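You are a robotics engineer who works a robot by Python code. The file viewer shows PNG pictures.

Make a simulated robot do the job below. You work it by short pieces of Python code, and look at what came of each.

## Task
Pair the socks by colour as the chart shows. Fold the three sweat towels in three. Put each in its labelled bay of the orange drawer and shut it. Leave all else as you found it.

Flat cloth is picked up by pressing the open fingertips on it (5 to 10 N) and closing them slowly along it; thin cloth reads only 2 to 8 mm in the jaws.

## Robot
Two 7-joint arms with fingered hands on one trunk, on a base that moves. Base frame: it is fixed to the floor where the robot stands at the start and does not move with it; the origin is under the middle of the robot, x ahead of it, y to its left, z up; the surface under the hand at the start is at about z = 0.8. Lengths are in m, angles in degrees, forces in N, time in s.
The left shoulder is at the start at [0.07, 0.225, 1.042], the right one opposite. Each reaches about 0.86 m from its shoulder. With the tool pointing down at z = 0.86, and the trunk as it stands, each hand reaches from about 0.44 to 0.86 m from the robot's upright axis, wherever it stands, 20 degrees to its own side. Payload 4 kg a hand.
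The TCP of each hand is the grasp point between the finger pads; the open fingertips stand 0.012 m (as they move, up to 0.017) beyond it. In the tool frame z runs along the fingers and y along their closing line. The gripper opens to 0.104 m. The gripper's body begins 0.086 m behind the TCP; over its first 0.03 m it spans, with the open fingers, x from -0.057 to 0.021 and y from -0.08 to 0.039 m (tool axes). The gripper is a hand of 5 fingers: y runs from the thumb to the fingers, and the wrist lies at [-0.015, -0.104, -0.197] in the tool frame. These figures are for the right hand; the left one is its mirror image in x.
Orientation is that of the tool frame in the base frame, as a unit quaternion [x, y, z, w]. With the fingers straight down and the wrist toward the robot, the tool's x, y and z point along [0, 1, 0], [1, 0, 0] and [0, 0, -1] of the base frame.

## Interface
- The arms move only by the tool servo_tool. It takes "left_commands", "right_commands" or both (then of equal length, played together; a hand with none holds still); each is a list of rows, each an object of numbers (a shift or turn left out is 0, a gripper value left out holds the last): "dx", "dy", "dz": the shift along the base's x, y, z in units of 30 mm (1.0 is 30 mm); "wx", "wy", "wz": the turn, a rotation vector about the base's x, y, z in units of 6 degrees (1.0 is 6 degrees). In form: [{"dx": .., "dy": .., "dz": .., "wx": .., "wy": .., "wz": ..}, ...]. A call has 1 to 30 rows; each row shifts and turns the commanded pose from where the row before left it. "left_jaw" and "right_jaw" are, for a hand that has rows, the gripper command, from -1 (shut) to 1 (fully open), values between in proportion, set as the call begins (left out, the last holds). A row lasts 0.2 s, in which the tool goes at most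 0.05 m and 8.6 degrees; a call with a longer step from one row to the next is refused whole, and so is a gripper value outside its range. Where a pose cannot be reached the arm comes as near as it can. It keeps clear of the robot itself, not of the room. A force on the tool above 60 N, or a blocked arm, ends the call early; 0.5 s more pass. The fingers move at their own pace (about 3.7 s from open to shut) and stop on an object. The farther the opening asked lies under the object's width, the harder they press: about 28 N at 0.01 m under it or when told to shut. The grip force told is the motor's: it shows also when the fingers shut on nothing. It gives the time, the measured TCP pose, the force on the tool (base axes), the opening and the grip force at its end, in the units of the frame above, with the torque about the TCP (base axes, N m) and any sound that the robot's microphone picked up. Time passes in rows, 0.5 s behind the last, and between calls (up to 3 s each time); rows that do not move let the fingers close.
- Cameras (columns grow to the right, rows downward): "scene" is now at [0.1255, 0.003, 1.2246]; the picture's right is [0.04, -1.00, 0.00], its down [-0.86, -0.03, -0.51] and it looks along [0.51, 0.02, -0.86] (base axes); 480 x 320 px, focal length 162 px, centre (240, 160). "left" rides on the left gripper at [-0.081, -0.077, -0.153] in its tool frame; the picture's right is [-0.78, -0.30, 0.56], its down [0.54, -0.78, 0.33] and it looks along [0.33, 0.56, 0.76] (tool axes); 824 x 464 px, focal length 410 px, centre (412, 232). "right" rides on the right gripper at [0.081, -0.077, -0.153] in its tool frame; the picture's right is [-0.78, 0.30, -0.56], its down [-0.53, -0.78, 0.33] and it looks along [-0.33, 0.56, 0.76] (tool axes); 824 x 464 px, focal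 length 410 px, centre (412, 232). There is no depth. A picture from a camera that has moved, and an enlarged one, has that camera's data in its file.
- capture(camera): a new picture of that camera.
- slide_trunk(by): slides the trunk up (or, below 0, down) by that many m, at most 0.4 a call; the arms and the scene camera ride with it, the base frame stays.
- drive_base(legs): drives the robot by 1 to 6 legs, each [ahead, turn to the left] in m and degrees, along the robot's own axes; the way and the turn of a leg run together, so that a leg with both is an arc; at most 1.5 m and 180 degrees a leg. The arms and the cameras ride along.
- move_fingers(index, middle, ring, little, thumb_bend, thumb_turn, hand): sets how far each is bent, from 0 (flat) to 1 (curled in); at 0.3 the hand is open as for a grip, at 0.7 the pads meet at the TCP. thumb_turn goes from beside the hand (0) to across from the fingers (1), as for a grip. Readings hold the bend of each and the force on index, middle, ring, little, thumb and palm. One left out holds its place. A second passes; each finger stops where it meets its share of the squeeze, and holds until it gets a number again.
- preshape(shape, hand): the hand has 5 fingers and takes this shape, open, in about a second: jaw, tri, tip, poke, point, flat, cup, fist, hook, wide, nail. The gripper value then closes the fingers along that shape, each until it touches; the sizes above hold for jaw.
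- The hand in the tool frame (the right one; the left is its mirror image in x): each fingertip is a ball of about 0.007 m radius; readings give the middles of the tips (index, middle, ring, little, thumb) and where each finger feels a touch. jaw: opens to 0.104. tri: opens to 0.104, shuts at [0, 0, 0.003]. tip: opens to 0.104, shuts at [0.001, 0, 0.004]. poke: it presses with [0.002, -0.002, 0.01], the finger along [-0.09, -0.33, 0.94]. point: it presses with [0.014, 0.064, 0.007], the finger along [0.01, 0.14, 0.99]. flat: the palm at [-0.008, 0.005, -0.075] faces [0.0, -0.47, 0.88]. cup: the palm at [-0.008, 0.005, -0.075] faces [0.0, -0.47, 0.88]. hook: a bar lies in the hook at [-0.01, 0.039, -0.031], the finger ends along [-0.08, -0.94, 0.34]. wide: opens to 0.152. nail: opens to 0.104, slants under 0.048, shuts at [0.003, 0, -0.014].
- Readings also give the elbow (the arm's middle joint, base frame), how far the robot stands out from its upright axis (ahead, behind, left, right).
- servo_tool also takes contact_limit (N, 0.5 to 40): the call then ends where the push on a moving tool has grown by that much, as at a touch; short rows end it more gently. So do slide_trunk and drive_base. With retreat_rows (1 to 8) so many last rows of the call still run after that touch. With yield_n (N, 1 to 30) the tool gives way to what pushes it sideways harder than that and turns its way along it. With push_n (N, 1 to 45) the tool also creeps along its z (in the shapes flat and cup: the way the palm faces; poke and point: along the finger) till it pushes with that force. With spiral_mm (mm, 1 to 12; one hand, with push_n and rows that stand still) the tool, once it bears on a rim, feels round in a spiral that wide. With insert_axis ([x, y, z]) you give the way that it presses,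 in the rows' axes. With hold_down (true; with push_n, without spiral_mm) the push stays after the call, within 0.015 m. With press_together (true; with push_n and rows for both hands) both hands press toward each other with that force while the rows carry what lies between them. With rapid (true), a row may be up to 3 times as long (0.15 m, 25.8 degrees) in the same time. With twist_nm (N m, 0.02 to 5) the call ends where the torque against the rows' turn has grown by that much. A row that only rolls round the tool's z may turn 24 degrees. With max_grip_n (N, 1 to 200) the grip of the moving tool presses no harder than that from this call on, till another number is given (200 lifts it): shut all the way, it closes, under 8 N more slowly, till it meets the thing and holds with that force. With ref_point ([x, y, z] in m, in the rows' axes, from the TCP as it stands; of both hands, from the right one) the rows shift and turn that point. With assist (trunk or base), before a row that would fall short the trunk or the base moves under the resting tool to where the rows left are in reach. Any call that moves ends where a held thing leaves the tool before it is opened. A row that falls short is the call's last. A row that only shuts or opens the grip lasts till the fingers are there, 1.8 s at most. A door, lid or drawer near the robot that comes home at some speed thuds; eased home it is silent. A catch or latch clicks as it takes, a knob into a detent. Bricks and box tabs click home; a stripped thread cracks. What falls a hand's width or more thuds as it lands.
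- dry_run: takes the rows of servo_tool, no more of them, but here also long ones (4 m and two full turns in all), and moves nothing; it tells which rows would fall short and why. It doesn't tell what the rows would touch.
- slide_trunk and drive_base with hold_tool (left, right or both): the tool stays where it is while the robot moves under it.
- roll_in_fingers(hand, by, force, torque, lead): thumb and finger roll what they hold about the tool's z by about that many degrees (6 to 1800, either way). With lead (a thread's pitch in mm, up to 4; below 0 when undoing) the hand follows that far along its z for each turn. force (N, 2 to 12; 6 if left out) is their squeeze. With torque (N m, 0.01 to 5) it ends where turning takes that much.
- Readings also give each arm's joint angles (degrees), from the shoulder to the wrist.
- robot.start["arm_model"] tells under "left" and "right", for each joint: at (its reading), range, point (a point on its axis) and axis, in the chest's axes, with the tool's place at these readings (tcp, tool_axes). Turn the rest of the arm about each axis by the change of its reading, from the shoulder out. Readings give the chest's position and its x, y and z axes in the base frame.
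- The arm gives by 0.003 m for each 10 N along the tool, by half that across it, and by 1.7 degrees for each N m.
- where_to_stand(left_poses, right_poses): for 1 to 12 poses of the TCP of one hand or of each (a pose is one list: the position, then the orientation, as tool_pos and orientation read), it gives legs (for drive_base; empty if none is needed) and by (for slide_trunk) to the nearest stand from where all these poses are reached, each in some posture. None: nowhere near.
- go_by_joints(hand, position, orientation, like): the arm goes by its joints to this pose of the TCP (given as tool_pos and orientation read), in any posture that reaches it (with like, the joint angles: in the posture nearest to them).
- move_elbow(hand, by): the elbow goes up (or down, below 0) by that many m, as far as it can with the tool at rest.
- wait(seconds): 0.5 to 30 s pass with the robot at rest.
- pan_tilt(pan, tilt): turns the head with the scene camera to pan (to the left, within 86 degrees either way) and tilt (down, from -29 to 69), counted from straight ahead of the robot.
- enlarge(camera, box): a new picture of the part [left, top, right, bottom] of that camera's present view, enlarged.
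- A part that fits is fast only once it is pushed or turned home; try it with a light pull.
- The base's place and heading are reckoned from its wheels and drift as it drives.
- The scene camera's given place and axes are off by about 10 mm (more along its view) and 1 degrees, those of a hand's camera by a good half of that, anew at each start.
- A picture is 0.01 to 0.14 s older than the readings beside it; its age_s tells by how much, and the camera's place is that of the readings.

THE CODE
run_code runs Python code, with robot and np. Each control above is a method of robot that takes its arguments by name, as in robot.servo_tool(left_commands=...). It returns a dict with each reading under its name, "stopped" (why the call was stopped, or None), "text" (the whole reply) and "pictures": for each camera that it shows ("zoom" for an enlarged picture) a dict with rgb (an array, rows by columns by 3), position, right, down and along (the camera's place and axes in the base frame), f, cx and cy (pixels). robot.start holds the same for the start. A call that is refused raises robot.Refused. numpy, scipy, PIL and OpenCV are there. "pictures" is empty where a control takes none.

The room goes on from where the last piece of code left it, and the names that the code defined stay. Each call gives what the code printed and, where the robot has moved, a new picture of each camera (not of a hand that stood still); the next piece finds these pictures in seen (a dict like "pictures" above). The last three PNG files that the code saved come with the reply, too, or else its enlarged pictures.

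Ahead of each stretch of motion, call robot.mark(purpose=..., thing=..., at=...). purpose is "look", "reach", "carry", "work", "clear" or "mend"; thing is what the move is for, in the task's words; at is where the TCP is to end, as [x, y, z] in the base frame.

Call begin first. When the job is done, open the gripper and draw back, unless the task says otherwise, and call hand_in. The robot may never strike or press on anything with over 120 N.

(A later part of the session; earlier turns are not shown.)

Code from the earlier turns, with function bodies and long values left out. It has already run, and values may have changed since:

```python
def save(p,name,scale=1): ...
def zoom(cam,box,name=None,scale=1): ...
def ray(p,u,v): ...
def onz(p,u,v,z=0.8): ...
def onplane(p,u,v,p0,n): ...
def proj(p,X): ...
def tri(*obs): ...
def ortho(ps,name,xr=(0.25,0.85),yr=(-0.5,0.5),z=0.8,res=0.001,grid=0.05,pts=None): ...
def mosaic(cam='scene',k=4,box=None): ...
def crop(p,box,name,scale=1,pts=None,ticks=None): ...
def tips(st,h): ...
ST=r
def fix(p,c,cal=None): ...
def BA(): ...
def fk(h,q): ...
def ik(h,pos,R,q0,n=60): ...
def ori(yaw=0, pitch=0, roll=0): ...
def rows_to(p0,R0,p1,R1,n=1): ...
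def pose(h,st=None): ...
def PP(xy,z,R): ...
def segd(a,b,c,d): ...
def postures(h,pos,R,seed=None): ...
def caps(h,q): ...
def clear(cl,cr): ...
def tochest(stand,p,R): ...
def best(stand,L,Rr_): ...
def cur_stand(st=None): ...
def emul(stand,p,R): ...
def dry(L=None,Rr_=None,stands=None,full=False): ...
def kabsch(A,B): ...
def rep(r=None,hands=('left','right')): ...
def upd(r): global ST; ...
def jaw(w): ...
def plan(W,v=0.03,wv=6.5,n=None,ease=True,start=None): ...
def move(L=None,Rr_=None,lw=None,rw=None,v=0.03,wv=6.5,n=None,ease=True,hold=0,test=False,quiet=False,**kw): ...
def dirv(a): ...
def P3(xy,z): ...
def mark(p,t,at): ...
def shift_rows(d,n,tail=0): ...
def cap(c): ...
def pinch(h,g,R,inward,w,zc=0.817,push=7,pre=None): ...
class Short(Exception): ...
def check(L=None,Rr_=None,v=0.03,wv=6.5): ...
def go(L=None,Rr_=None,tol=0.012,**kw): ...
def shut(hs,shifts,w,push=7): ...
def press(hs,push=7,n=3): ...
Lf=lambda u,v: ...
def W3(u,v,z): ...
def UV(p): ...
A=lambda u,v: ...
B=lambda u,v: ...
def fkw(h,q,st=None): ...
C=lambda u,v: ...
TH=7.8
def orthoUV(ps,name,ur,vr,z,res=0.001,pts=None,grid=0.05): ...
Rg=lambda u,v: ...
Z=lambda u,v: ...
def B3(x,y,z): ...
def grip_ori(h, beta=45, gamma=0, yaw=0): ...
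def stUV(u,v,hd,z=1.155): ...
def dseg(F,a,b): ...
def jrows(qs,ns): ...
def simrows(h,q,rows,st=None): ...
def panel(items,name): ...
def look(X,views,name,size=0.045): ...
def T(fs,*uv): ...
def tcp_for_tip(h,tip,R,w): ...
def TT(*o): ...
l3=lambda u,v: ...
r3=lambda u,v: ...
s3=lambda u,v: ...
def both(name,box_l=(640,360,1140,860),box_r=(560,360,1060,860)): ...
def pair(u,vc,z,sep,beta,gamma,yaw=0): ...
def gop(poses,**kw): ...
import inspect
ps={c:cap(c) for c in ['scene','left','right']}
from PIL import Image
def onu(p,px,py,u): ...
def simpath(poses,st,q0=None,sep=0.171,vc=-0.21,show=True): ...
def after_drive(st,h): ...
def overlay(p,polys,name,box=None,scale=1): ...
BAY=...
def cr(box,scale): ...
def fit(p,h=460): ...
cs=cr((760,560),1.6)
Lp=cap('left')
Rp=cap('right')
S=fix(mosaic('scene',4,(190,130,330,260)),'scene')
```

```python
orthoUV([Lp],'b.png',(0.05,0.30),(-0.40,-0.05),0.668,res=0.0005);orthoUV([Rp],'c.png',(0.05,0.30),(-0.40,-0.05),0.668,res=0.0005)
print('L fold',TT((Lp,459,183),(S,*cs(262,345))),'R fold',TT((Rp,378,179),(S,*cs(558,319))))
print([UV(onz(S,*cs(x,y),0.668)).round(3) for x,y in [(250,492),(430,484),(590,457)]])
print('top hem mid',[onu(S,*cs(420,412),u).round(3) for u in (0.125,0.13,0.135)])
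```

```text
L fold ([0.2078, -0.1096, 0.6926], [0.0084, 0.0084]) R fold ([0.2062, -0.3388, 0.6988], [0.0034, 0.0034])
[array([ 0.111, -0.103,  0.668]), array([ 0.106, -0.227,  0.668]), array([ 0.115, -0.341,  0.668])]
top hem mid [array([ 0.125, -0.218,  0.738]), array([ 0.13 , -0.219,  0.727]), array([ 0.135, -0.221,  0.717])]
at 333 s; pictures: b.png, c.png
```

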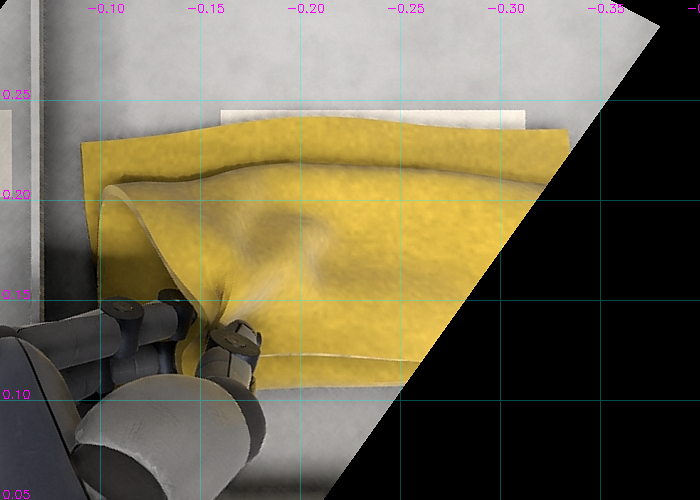

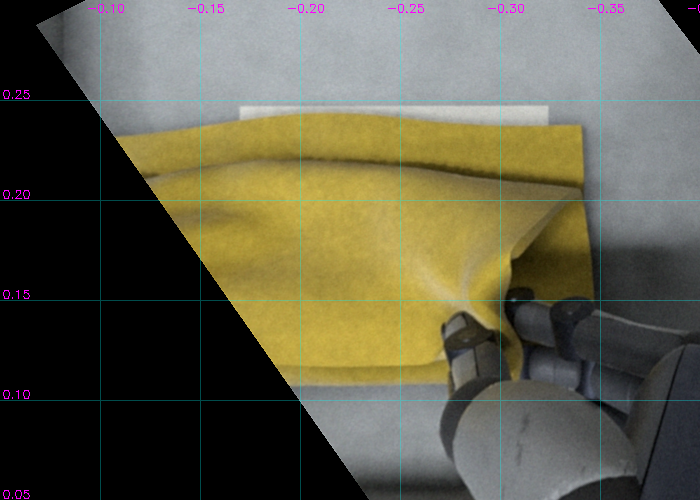

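```python
mark('work','yellow sweat towel',W3(0.25,-0.219,0.724))
r=gop([(0.20,-0.221,0.728,0.171,46,77),(0.25,-0.219,0.724,0.171,46,76)],v=0.014,wv=4)
Lp=cap('left');Rp=cap('right')
S=fix(mosaic('scene',4,(190,130,330,260)),'scene')
G=[([(u,-0.08,0.668),(u,-0.37,0.668)],(0,0,255)) for u in (0.11,0.12,0.13)]
overlay(S,G,'a.png',(760,560,1320,1000),1.6)
```

```text
t 335.2 stopped: None | base [-0.2945, -0.1592, 1.9] chest z 1.1551
  left [0.2656, -0.0982, 0.7245] ypr [ 85.1 -42.5 -18.4] F [0.9, -4.0, 2.0] w 0.0 gf 28.2 ff [0.0, 0.1, 0.1, 0.0, 0.1, 0.0] q [31, 14, -43, 87, 26, -87, 136]
  right [0.2887, -0.2675, 0.7238] ypr [-69.3 -42.2  19. ] F [-0.2, -0.2, -1.6] w 0.0 gf 27.7 ff [0.1, 0.0, 0.0, 0.0, 0.1, 0.1] q [34, 26, -42, 84, 40, -80, 118]
  > left joints allow a turn about the tool's z of: [360.0, -100.0]
  > right joints allow a turn about the tool's z of: [90.0, -170.0]
at 335 s; pictures: scene, right, left, a.png
```

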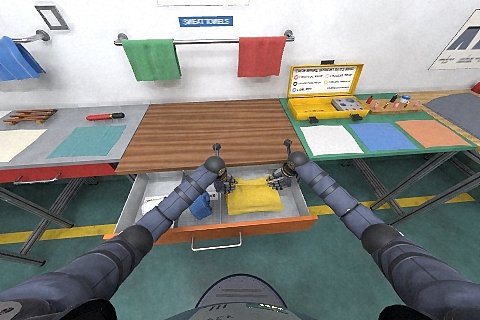

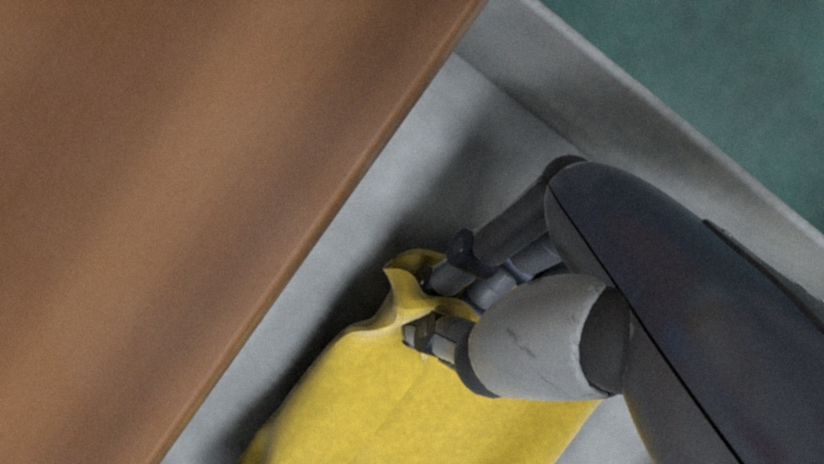

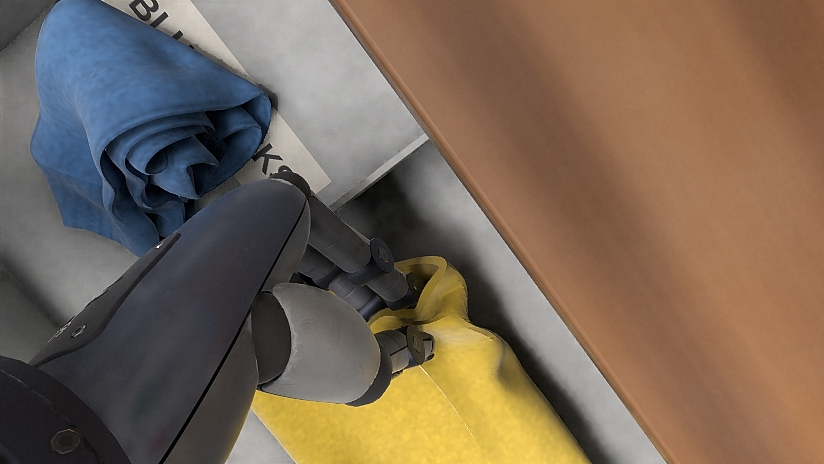

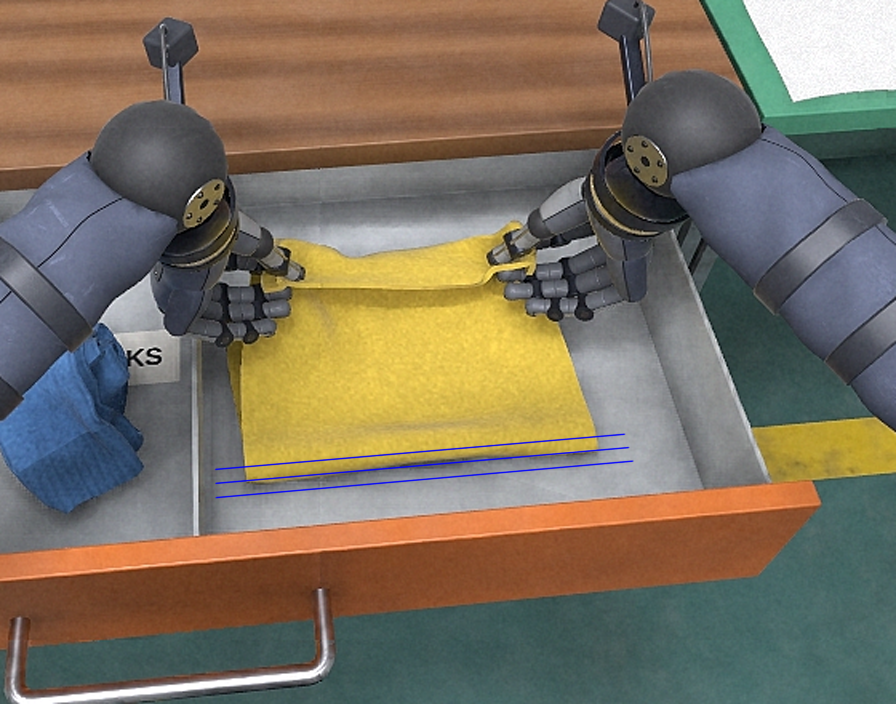

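```python
mark('work','yellow sweat towel',W3(0.165,-0.221,0.72))
r=gop([(0.225,-0.221,0.719,0.171,46,78),(0.165,-0.221,0.72,0.171,46,78)],v=0.012,wv=4)
Lp=cap('left');Rp=cap('right')
orthoUV([Lp],'b.png',(0.05,0.30),(-0.40,-0.05),0.668,res=0.0005);orthoUV([Rp],'c.png',(0.05,0.30),(-0.40,-0.05),0.668,res=0.0005)
```

```text
t 337.6 stopped: None | base [-0.2945, -0.1592, 1.9] chest z 1.1551
  left [0.182, -0.1118, 0.7197] ypr [ 86.3 -43.  -16.8] F [-0.2, -3.5, 2.2] w 0.0 gf 28.0 ff [0.0, 0.0, 0.1, 0.0, 0.0, 0.0] q [22, 18, -46, 103, 23, -92, 143]
  right [0.2054, -0.2812, 0.7206] ypr [-70.8 -42.7  16.8] F [-1.6, -0.4, -1.3] w 0.0 gf 28.3 ff [0.0, 0.1, 0.1, 0.1, 0.0, 0.0] q [24, 34, -42, 102, 40, -83, 125]
  > left joints allow a turn about the tool's z of: [360.0, -60.0]
  > right joints allow a turn about the tool's z of: [80.0, -360.0]
at 338 s; pictures: scene, right, left, b.png, c.png
```

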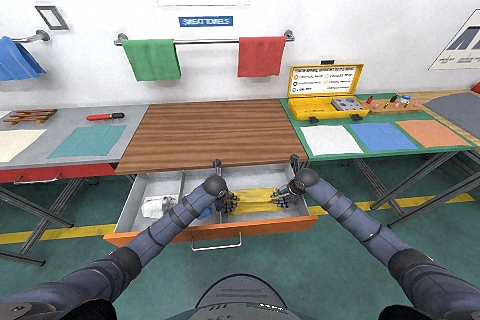

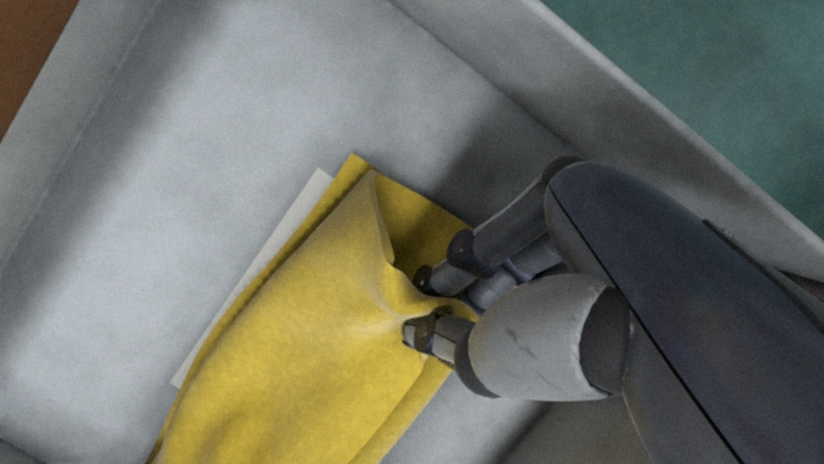

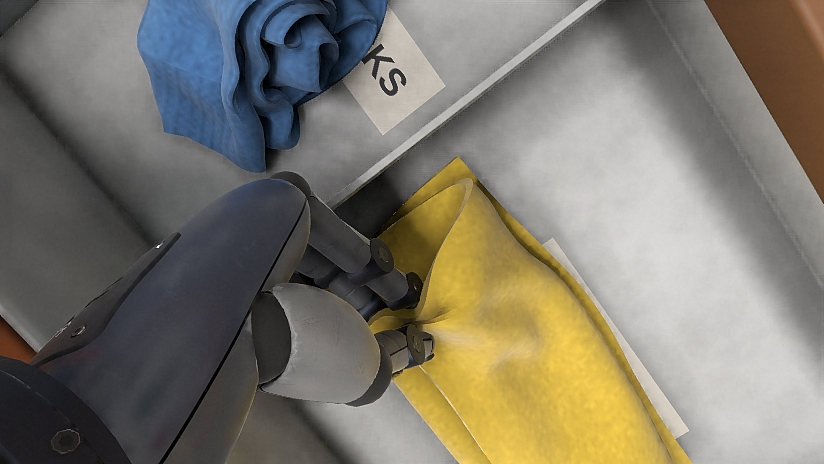

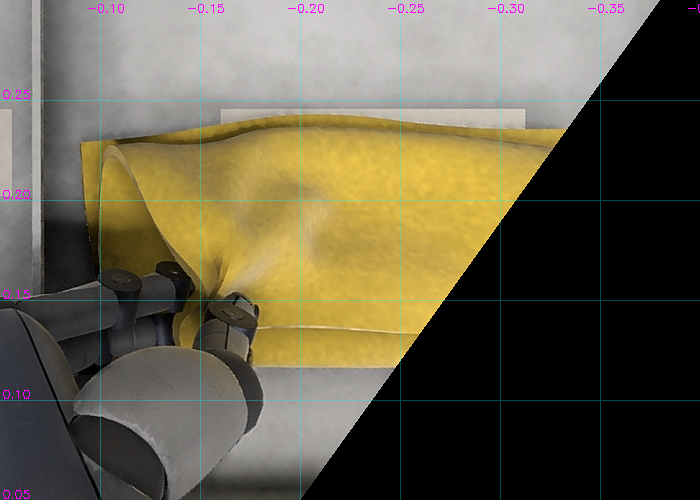

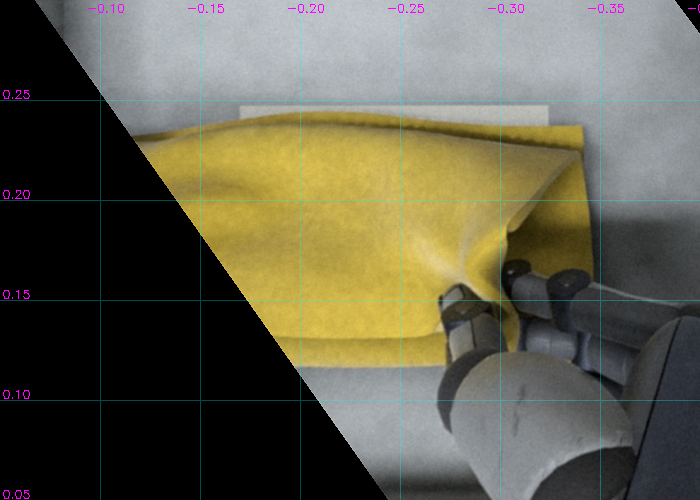

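```python
mark('clear','yellow sweat towel',W3(0.163,-0.221,0.742))
P=[pair(*a) for a in [(0.165,-0.221,0.724,0.176,49,78),(0.163,-0.220,0.742,0.196,56,78)]]
W={'left':[p[0] for p in P],'right':[p[1] for p in P]}
ok,t=check(W['left'],W['right']); print(t)
assert ok
rows=plan(W,n=10)
r=upd(robot.servo_tool(left_commands=[dict(dx=0.)]*2+rows['left'],right_commands=[dict(dx=0.)]*2+rows['right'],left_jaw=jaw(0.075),right_jaw=jaw(0.075)))
rep(r)
S=fix(mosaic('scene',4,(190,130,330,260)),'scene')
overlay(S,[],'a.png',(760,560,1320,1000),1.6)
```

```text
every row is in reach
t 341.3 stopped: None | base [-0.2945, -0.1592, 1.9] chest z 1.155
  left [0.1784, -0.0989, 0.742] ypr [ 89.5 -33.  -14.5] F [0.9, -2.1, 1.1] w 0.0774 gf 0.1 ff [0.0, 0.1, 0.0, 0.0, 0.0, 0.1] q [26, 16, -48, 104, 19, -105, 146]
  right [0.2048, -0.2932, 0.7415] ypr [-74.1 -33.5  14.2] F [0.4, -1.8, -3.3] w 0.0737 gf 0.1 ff [0.0, 0.0, 0.0, 0.1, 0.0, 0.1] q [28, 34, -45, 106, 34, -94, 130]
  > left joints allow a turn about the tool's z of: [360.0, -40.0]
  > right joints allow a turn about the tool's z of: [60.0, -360.0]
at 341 s; pictures: scene, right, left, a.png
```

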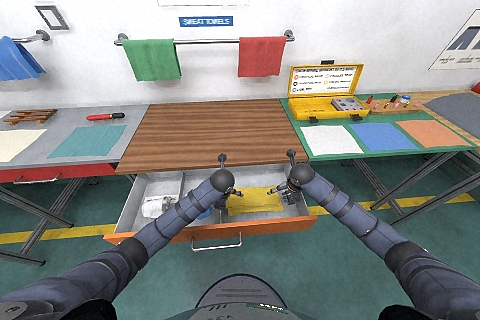

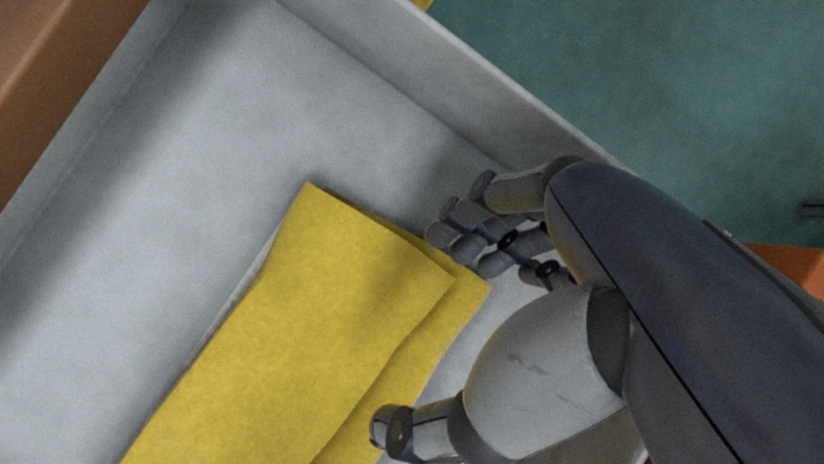

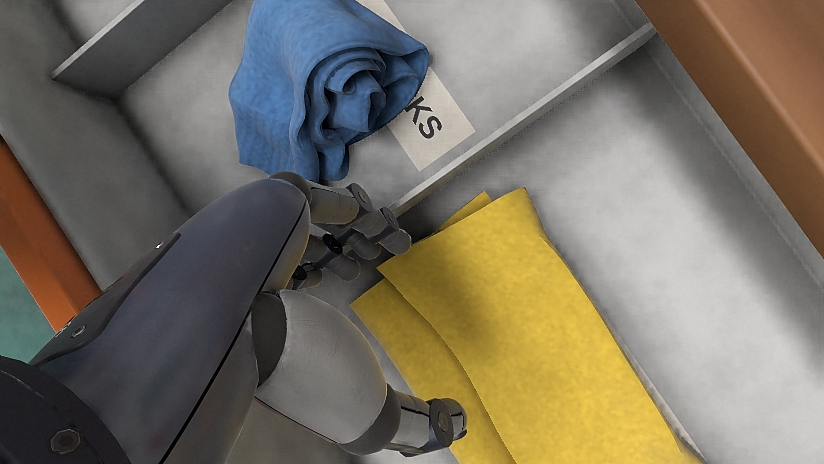

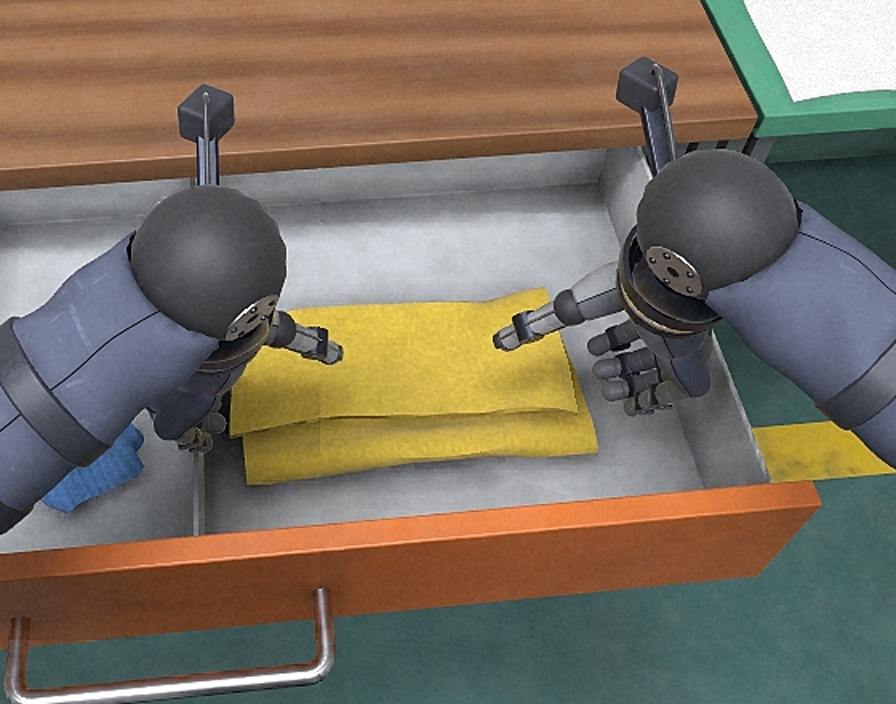

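```python
Lp=cap('left');Rp=cap('right')
orthoUV([Lp],'b.png',(0.05,0.30),(-0.40,-0.05),0.668,res=0.0005);orthoUV([Rp],'c.png',(0.05,0.30),(-0.40,-0.05),0.668,res=0.0005)
orthoUV([S],'a.png',(0.05,0.30),(-0.40,-0.05),0.668,res=0.0005)
print('R far',TT((Rp,307,182),(S,*cs(546,288))),'R hem',TT((Rp,457,279),(S,*cs(578,412))),'R near',TT((Rp,490,286),(S,*cs(597,452))))
print('L hem',TT((Lp,377,267),(S,*cs(230,436))),'L near',TT((Lp,350,305),(S,*cs(247,485))))
```

```text
R far ([0.2453, -0.3373, 0.6844], [0.0008, 0.0008]) R hem ([0.1432, -0.3378, 0.6805], [0.0005, 0.0005]) R near ([0.1186, -0.3465, 0.6677], [0.0004, 0.0004])
L hem ([0.1471, -0.0914, 0.6807], [0.0002, 0.0002]) L near ([0.1153, -0.1015, 0.6707], [0.0, 0.0])
at 341 s; pictures: b.png, c.png, a.png
```

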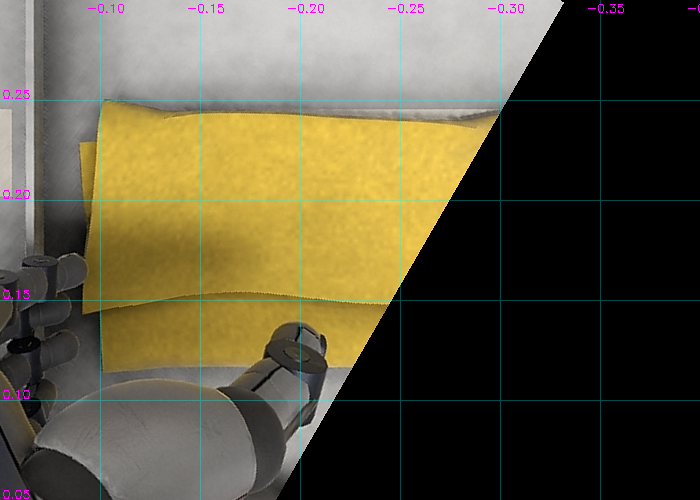

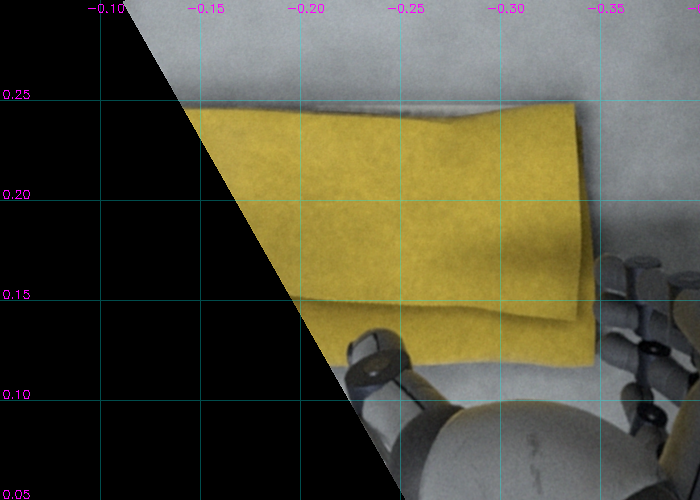

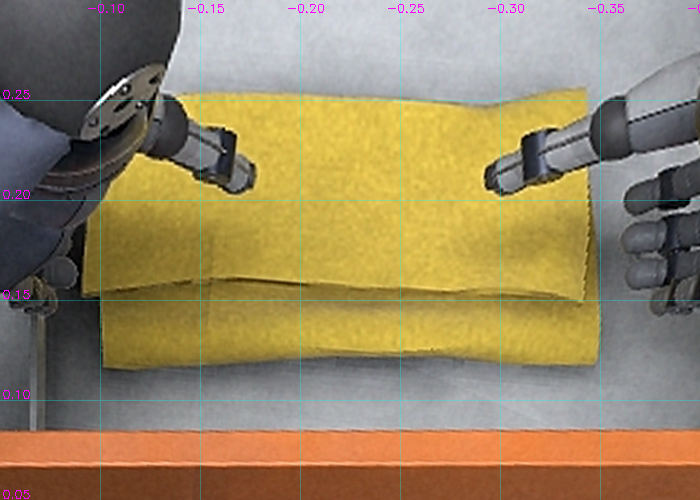

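```python
S=fix(mosaic('scene',4,(110,20,370,130)),'scene')
Image.fromarray(S['rgb'][100:520,900:1500]).resize((1200,840),Image.LANCZOS).save('a.png')
Image.fromarray(np.asarray(ps['scene']['rgb']).astype(np.uint8)[40:180,270:480]).resize((1260,840),Image.LANCZOS).save('b.png')
```

```text
at 341 s; pictures: a.png, b.png
```

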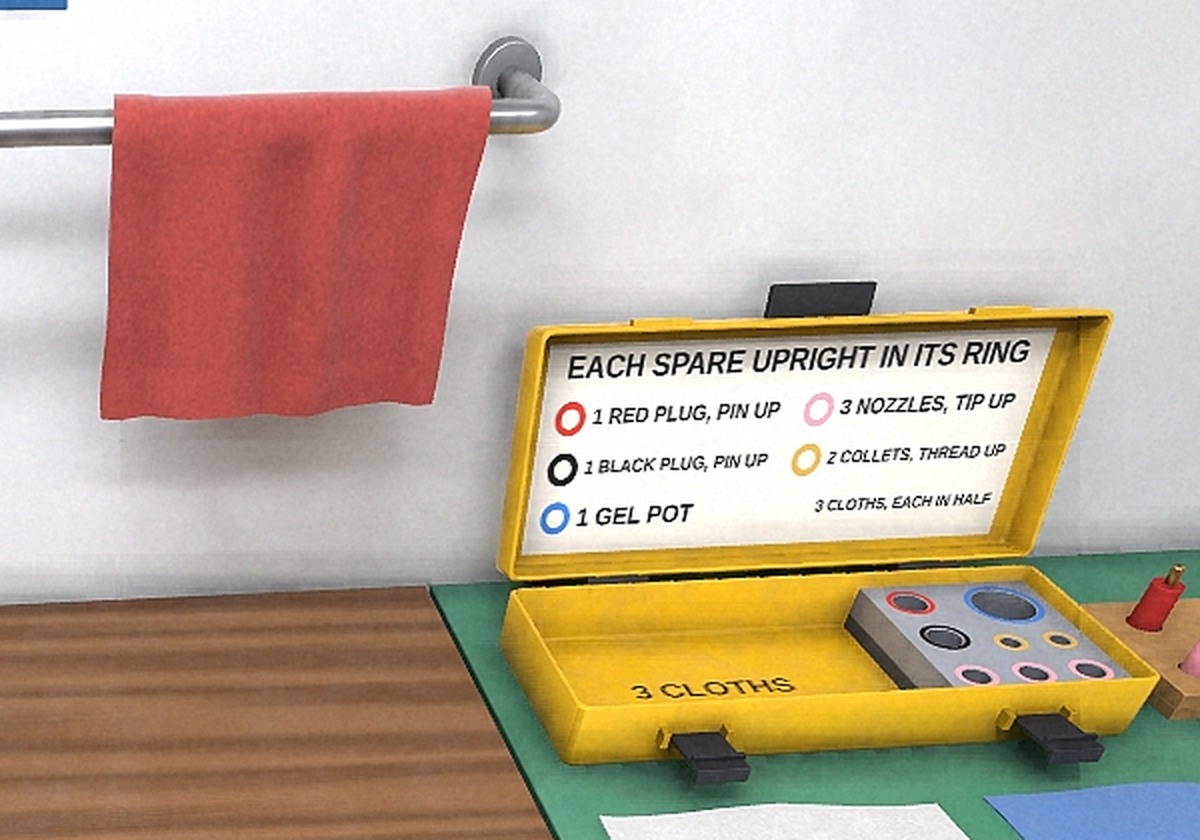

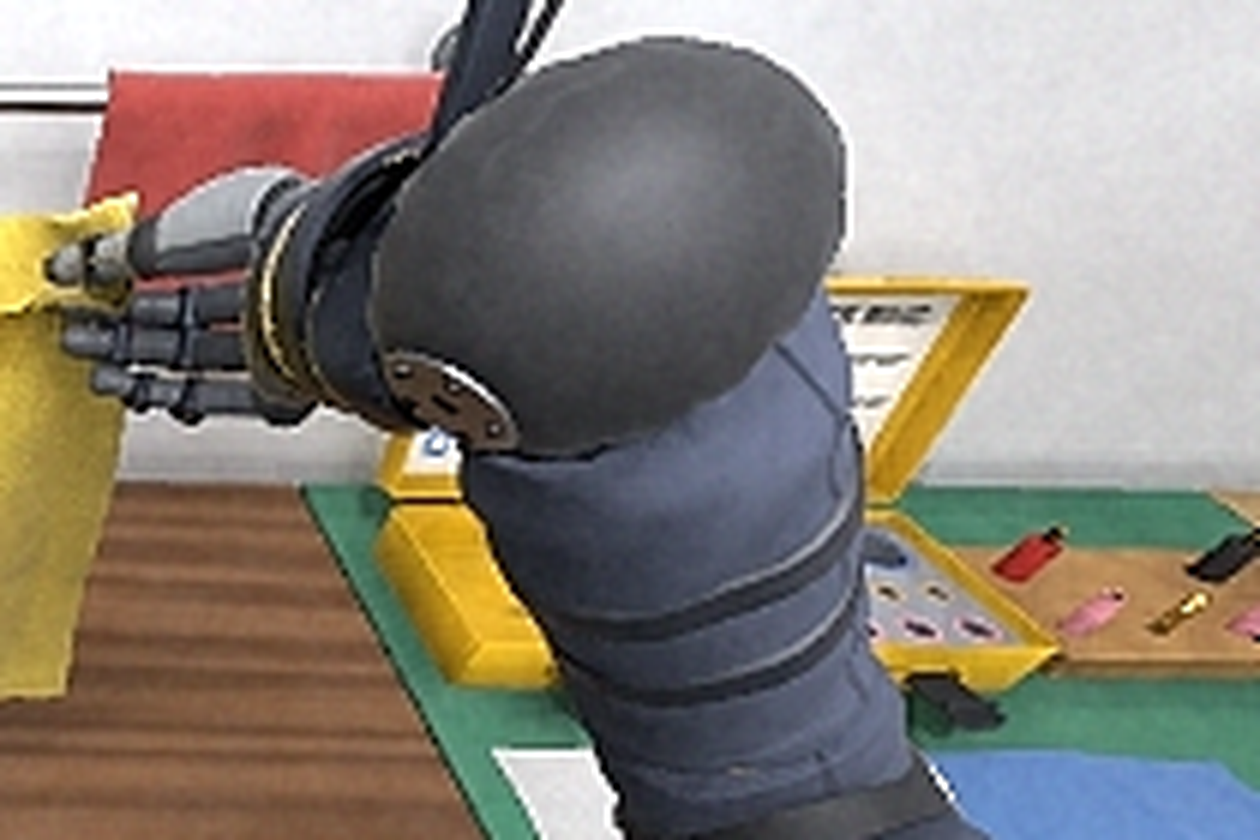

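```python
ca=cr((900,100),2); cb=cr((270,40),6); P0=ps['scene']
print('lid top right',TT((S,*ca(1112,313)),(P0,*cb(1029,289))))
print('lid bottom left',TT((S,*ca(511,580)),(P0,*cb(397,497))))
print('red top left',TT((S,*ca(115,95)),(P0,*cb(111,72))))
for u in (0.78,0.80,0.82): print('lid top left',onu(S,*ca(535,326),u).round(3))
for u in (0.775,): print('red corners',onu(S,*ca(101,418),u).round(3),onu(S,*ca(433,403),u).round(3),'top right',onu(S,*ca(490,87),0.79).round(3),'rail end',onu(S,*ca(558,110),0.79).round(3))
Q0={h:np.array(ST[h+'_joint angles'],float) for h in ('left','right')}
for s_ in [(-0.05,-0.20,-5),(-0.05,-0.16,-10)]:
    st=stUV(*s_); print(s_)
    simpath([(0.45,-0.30,0.95,0.3,50,30),(0.69,-0.318,1.015,0.32,48,0),(0.765,-0.318,1.015,0.25,48,0),(0.775,-0.318,1.015,0.18,48,0),(0.62,-0.30,1.08,0.18,46,12),(0.53,-0.28,1.15,0.18,44,22),(0.47,-0.26,1.19,0.18,44,28)],st,Q0)
```

```text
lid top right ([0.8331, -0.9675, 1.0204], [0.0007, 0.0007])
lid bottom left ([0.7813, -0.5263, 0.857], [0.0005, 0.0005])
red top left ([0.7906, -0.2087, 1.1748], [0.0009, 0.0009])
lid top left [ 0.78  -0.5    1.043]
lid top left [ 0.8   -0.508  1.036]
lid top left [ 0.82  -0.516  1.029]
red corners [ 0.775 -0.197  0.994] [ 0.775 -0.435  0.996] top right [ 0.79  -0.442  1.176] rail end [ 0.79  -0.489  1.163]
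(-0.05, -0.2, -5)
[0.45, -0.3, 0.95, 0.3, 50.0, 30.0] [27, 32, -52, 138, -10, -95, 150] e0.002 0 | [12, 56, -25, 135, 17, -62, 140] e0.002 0
[0.69, -0.318, 1.015, 0.32, 48.0, 0.0] [43, 25, -49, 91, -30, -47, 161] e0.006 1 | [38, 31, -30, 83, 3, -18, 129] e0.004 1
[0.765, -0.318, 1.015, 0.25, 48.0, 0.0] [52, 14, -49, 67, -34, -38, 165] e0.015 2 | [50, 19, -33, 61, 1, -12, 127] e0.004 2
[0.775, -0.318, 1.015, 0.18, 48.0, 0.0] [55, 8, -49, 60, -38, -38, 167] e0.015 2 | [50, 13, -30, 58, -4, -13, 126] e0.007 2
[0.62, -0.3, 1.08, 0.18, 46.0, 12.0] [50, 22, -48, 109, -8, -74, 143] e0.014 2 | [42, 32, -33, 108, 14, -55, 127] e0.008 2
[0.53, -0.28, 1.15, 0.18, 44.0, 22.0] [57, 22, -40, 126, 11, -101, 137] e0.013 2 | [52, 35, -30, 125, 31, -84, 130] e0.006 1
[0.47, -0.26, 1.19, 0.18, 44.0, 28.0] [75, 30, -45, 133, 35, -113, 153] e0.011 2 | [62, 31, -29, 132, 41, -104, 137] e0.013 2
(-0.05, -0.16, -10)
[0.45, -0.3, 0.95, 0.3, 50.0, 30.0] [29, 30, -55, 137, -14, -101, 153] e0.005 1 | [16, 54, -25, 129, 24, -57, 132] e0.004 1
[0.69, -0.318, 1.015, 0.32, 48.0, 0.0] [45, 27, -52, 92, -32, -54, 166] e0.009 2 | [45, 28, -34, 74, 16, -12, 117] e0.015 2
[0.765, -0.318, 1.015, 0.25, 48.0, 0.0] [54, 16, -52, 68, -36, -44, 170] e0.013 2 | [58, 16, -40, 49, 16, -4, 115] e0.015 1
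[0.775, -0.318, 1.015, 0.18, 48.0, 0.0] [55, 9, -49, 60, -41, -42, 170] e0.014 2 | [58, 10, -35, 47, 11, -5, 113] e0.022 2
[0.62, -0.3, 1.08, 0.18, 46.0, 12.0] [49, 20, -46, 108, -13, -77, 144] e0.019 3 | [46, 28, -32, 102, 20, -49, 118] e0.023 2
[0.53, -0.28, 1.15, 0.18, 44.0, 22.0] [56, 18, -39, 125, 3, -105, 136] e0.017 3 | [55, 32, -29, 119, 35, -78, 123] e0.023 2
[0.47, -0.26, 1.19, 0.18, 44.0, 28.0] [85, 33, -56, 132, 38, -113, 165] e0.016 3 | [64, 30, -28, 126, 44, -97, 130] e0.020 2
at 341 s; pictures: none, as the robot has not moved
```

```python
for s_ in [(-0.04,-0.25,-4),(-0.03,-0.23,-6),(-0.04,-0.28,0)]:
    st=stUV(*s_); print(s_)
    simpath([(0.50,-0.30,0.97,0.3,50,30),(0.69,-0.316,1.015,0.32,48,0),(0.765,-0.316,1.015,0.25,48,0),(0.775,-0.316,1.015,0.18,48,0),(0.62,-0.30,1.08,0.18,46,12),(0.53,-0.29,1.15,0.18,44,22),(0.49,-0.28,1.17,0.18,42,30)],st,Q0)
def legs_end(s,legs):
    u,v,h=s
    for d,t in legs:
        c=d*(np.sinc(np.radians(t)/2/np.pi)); a=np.radians(h+t/2); u+=c*np.cos(a); v+=c*np.sin(a); h+=t
    return np.array([u,v,h])
from scipy.optimize import fsolve
def scurve(s0,s1,sign=1):
    f=lambda x:(legs_end(s0,[[x[0],x[1]],[x[0],s1[2]-s0[2]-x[1]]])-s1)[:2]
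    x=fsolve(f,[sign*0.15,0.]); return [[round(float(x[0]),4),round(float(x[1]),2)],[round(float(x[0]),4),round(float(s1[2]-s0[2]-x[1]),2)]]
def standUV():
    st=cur_stand(); return np.array([*UV([st[0],st[1],0])[:2],st[2]-TH])
print(standUV(),scurve(standUV(),(-0.04,-0.25,-4)))
```

```text
(-0.04, -0.25, -4)
[0.5, -0.3, 0.97, 0.3, 50.0, 30.0] [28, 38, -41, 135, 2, -87, 146] e0.004 1 | [25, 45, -33, 131, 15, -72, 137] e0.003 1
[0.69, -0.316, 1.015, 0.32, 48.0, 0.0] [37, 27, -40, 95, -26, -41, 155] e0.004 1 | [36, 28, -31, 89, -7, -24, 135] e0.009 1
[0.765, -0.316, 1.015, 0.25, 48.0, 0.0] [47, 16, -41, 73, -30, -33, 157] e0.006 1 | [47, 16, -33, 68, -11, -17, 134] e0.018 2
[0.775, -0.316, 1.015, 0.18, 48.0, 0.0] [49, 10, -41, 67, -34, -33, 159] e0.008 2 | [48, 10, -31, 64, -16, -17, 134] e0.016 2
[0.62, -0.3, 1.08, 0.18, 46.0, 12.0] [44, 24, -42, 113, -4, -71, 141] e0.011 3 | [43, 27, -37, 111, 7, -59, 130] e0.014 2
[0.53, -0.29, 1.15, 0.18, 44.0, 22.0] [53, 23, -35, 130, 14, -100, 137] e0.007 2 | [53, 28, -33, 127, 25, -89, 131] e0.014 2
[0.49, -0.28, 1.17, 0.18, 42.0, 30.0] [60, 23, -31, 133, 29, -113, 141] e0.009 2 | [59, 25, -30, 130, 36, -103, 134] e0.017 2
(-0.03, -0.23, -6)
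[0.5, -0.3, 0.97, 0.3, 50.0, 30.0] [28, 37, -43, 137, -1, -91, 148] e0.005 1 | [24, 46, -32, 131, 17, -70, 135] e0.005 1
[0.69, -0.316, 1.015, 0.32, 48.0, 0.0] [37, 29, -42, 98, -28, -46, 158] e0.007 1 | [35, 28, -31, 89, -4, -23, 131] e0.013 2
[0.765, -0.316, 1.015, 0.25, 48.0, 0.0] [47, 19, -43, 77, -31, -38, 160] e0.012 1 | [46, 17, -33, 68, -7, -17, 129] e0.011 2
[0.775, -0.316, 1.015, 0.18, 48.0, 0.0] [49, 13, -44, 71, -34, -38, 161] e0.004 1 | [47, 11, -31, 65, -12, -18, 129] e0.006 2
[0.62, -0.3, 1.08, 0.18, 46.0, 12.0] [45, 26, -43, 116, -6, -74, 142] e0.008 1 | [41, 28, -35, 112, 9, -59, 126] e0.009 2
[0.53, -0.29, 1.15, 0.18, 44.0, 22.0] [54, 24, -36, 132, 13, -103, 137] e0.004 0 | [51, 30, -31, 129, 27, -88, 128] e0.011 2
[0.49, -0.28, 1.17, 0.18, 42.0, 30.0] [65, 28, -36, 135, 33, -113, 147] e0.004 1 | [58, 27, -28, 132, 39, -103, 132] e0.015 2
(-0.04, -0.28, 0)
[0.5, -0.3, 0.97, 0.3, 50.0, 30.0] [28, 38, -40, 133, 6, -83, 142] e0.005 1 | [24, 45, -33, 134, 11, -77, 141] e0.004 0
[0.69, -0.316, 1.015, 0.32, 48.0, 0.0] [37, 24, -39, 93, -22, -37, 149] e0.013 1 | [34, 30, -30, 93, -14, -29, 142] e0.011 1
[0.765, -0.316, 1.015, 0.25, 48.0, 0.0] [47, 13, -39, 71, -27, -29, 151] e0.009 1 | [45, 19, -32, 72, -18, -22, 141] e0.008 1
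[0.775, -0.316, 1.015, 0.18, 48.0, 0.0] [49, 7, -39, 65, -32, -29, 153] e0.011 1 | [46, 13, -31, 68, -23, -22, 141] e0.005 1
[0.62, -0.3, 1.08, 0.18, 46.0, 12.0] [45, 23, -42, 112, -1, -68, 137] e0.013 1 | [42, 29, -36, 114, 3, -63, 133] e0.008 2
[0.53, -0.29, 1.15, 0.18, 44.0, 22.0] [54, 23, -35, 129, 18, -97, 135] e0.016 2 | [53, 29, -32, 130, 21, -93, 132] e0.010 2
[0.49, -0.28, 1.17, 0.18, 42.0, 30.0] [59, 21, -29, 132, 31, -111, 136] e0.018 2 | [60, 25, -29, 132, 32, -108, 135] e0.009 2
[-0.3134 -0.1178 -5.9   ] [[0.1553, -40.78], [0.1553, 42.68]]
at 341 s; pictures: none, as the robot has not moved
```

```python
stR=stUV(-0.04,-0.25,-4)
pre=pair(0.675,-0.316,1.02,0.315,48,4)
mark('reach','red sweat towel',W3(0.675,-0.316,1.02))
A=pair(0.16,-0.22,0.84,0.205,53,66); B=pair(0.25,-0.21,0.96,0.26,50,34)
r=go([A[0],B[0],emul(stR,*pre[0])],[A[1],B[1],emul(stR,*pre[1])],lw=0.06,rw=0.06,v=0.035)
Sy=cap('scene')
r=upd(robot.drive_base(legs=scurve(standUV(),(-0.04,-0.25,-4)))); rep(r); print(standUV(),[UV(pose(h)[0]).round(3) for h in ('left','right')])
```

```text
t 344.8 stopped: None | base [-0.2945, -0.1592, 1.9] chest z 1.1543
  left [0.4068, 0.0059, 1.0194] ypr [ 53.8  -2.5 -87. ] F [-0.7, -2.5, 2.1] w 0.0596 gf 0.0 ff [0.0, 0.1, 0.1, 0.0, 0.0, 0.0] q [37, 30, -41, 101, -18, -48, 150]
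  right [0.4398, -0.3077, 1.0197] ypr [-42.5  -2.6  86.8] F [-1.6, -1.4, -1.2] w 0.0596 gf 0.1 ff [0.1, 0.0, 0.0, 0.0, 0.0, 0.0] q [35, 30, -31, 95, -1, -33, 131]
  > left joints allow a turn about the tool's z of: [50.0, -150.0]
  > right joints allow a turn about the tool's z of: [140.0, -340.0]
t 349.5 stopped: None | base [-0.0041, -0.257, 4.7] chest z 1.1542
  left [0.685, -0.0568, 1.0194] ypr [ 56.6  -2.5 -86.9] F [0.3, -1.8, 3.3] w 0.0596 gf 0.1 ff [0.0, 0.0, 0.1, 0.0, 0.0, 0.0] q [37, 30, -41, 101, -18, -48, 150]
  right [0.7324, -0.368, 1.0194] ypr [-39.8  -2.8  86.7] F [-1.6, -0.6, -1.8] w 0.0596 gf 0.1 ff [0.0, 0.0, 0.0, 0.0, 0.0, 0.0] q [35, 30, -30, 95, -1, -33, 131]
[-0.0389 -0.2541 -3.1   ] [array([ 0.671, -0.149,  1.019]), array([ 0.676, -0.464,  1.019])]
at 349 s; pictures: scene, right, left
```

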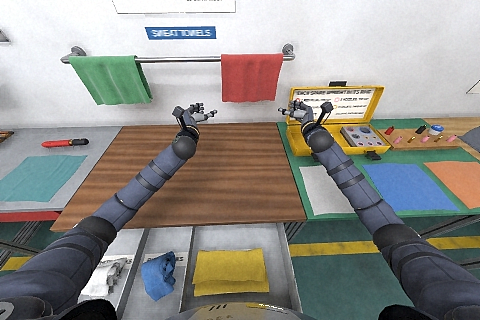

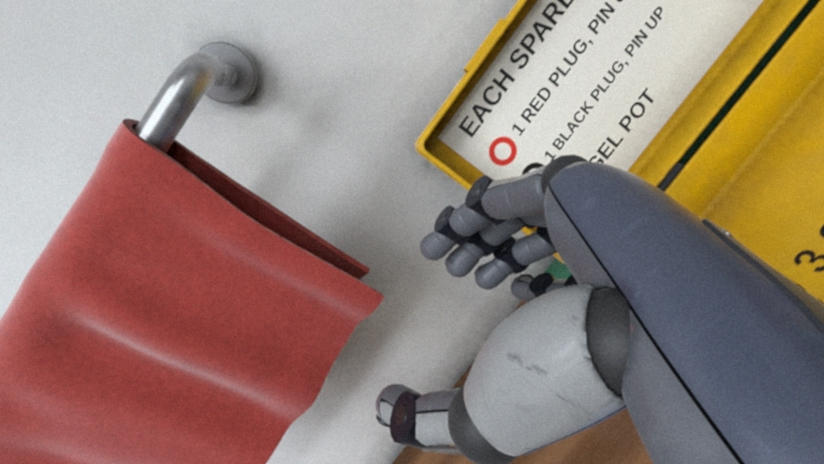

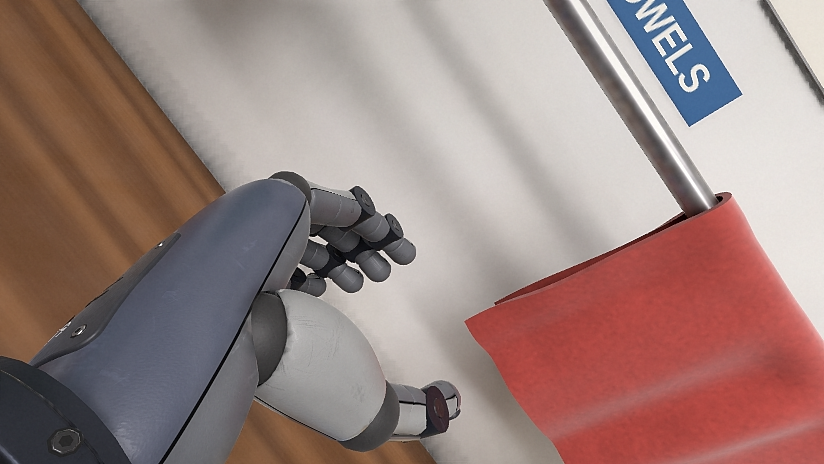

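```python
S=fix(mosaic('scene',4,(120,30,330,130)),'scene')
Lp=fix(mosaic('left',4,(420,170,760,400)),'left'); Rp=fix(mosaic('right',4,(110,110,420,340)),'right')
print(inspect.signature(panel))
XL=W3(0.78,-0.197,1.0); XR=W3(0.78,-0.437,1.0)
fL=look(XL,[Lp,S],'a.png',0.04); fR=look(XR,[Rp,S],'b.png',0.04)
```

```text
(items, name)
at 349 s; pictures: a.png, b.png
```

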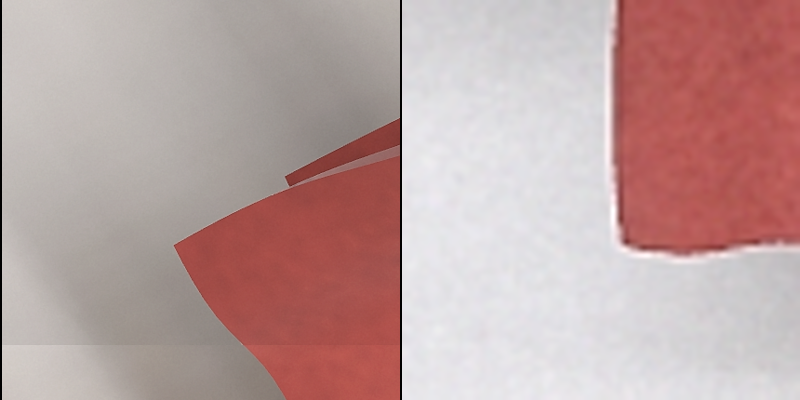

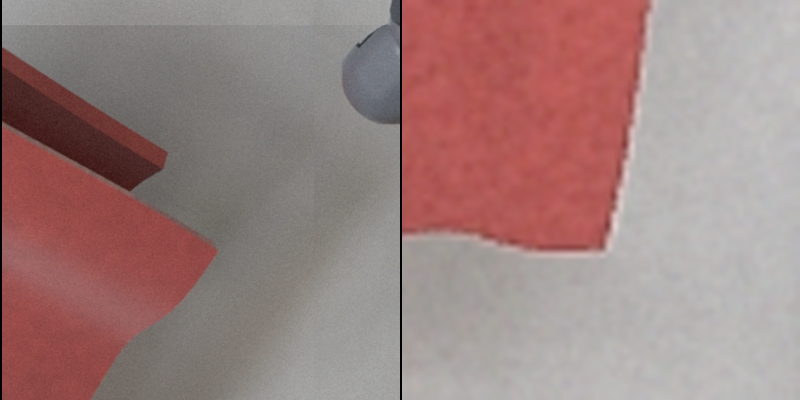

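```python
print('FL',T(fL,(174,245),(620,246)),'FR',T(fR,(216,252),(607,250)))
print('FL 3 views',TT(fL[0](174,245),fL[1](620,246),(ps['left'],560,347),(ps['right'],398,162)))
print('BL',TT(fL[0](286,177),(ps['left'],581,336)))
for u in (0.79,0.80,0.81): print(u,'BL',onu(*fL[0](286,177),u).round(4),'BR',onu(*fR[0](166,168),u).round(4))
for u in (0.77,0.78): print(u,'FL',onu(*fL[0](174,245),u).round(4),'FR',onu(*fR[0](216,252),u).round(4))
print(UV(Lp['position']),UV(Rp['position']))
# rail check
print('top left',TT((Lp,728*4,194*4),(ps['left'],708,318)),'top right',TT((Rp,124*4,120*4),(S,283*4,53*4)))
Image.fromarray(Lp['rgb'][700:1400,1800:3000]).save('a.png');Image.fromarray(Rp['rgb'][400:1400,440:1640]).save('b.png')
```

```text
FL ([0.7746, -0.2003, 0.9928], [0.0007, 0.0007]) FR ([0.7634, -0.4345, 0.999], [0.0004, 0.0004])
FL 3 views ([0.7817, -0.2002, 0.9877], [0.003, 0.002, 0.0037, 0.0019])
BL ([0.8164, -0.2111, 1.0027], [0.0035, 0.0035])
0.79 BL [ 0.79   -0.2047  1.014 ] BR [ 0.79   -0.4364  1.006 ]
0.8 BL [ 0.8    -0.2083  1.0104] BR [ 0.8    -0.4337  1.0019]
0.81 BL [ 0.81   -0.2118  1.0068] BR [ 0.81   -0.431   0.9978]
0.77 FL [ 0.77   -0.1988  0.9941] FR [ 0.77   -0.4323  0.9953]
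0.78 FL [ 0.78   -0.2024  0.9895] FR [ 0.78   -0.4293  0.9904]
[ 0.5052 -0.1031  1.1159] [ 0.5257 -0.5076  1.1148]
top left ([0.7886, -0.2082, 1.1721], [0.0058, 0.0058]) top right ([0.7872, -0.4418, 1.1759], [0.001, 0.001])
at 349 s; pictures: a.png, b.png
```

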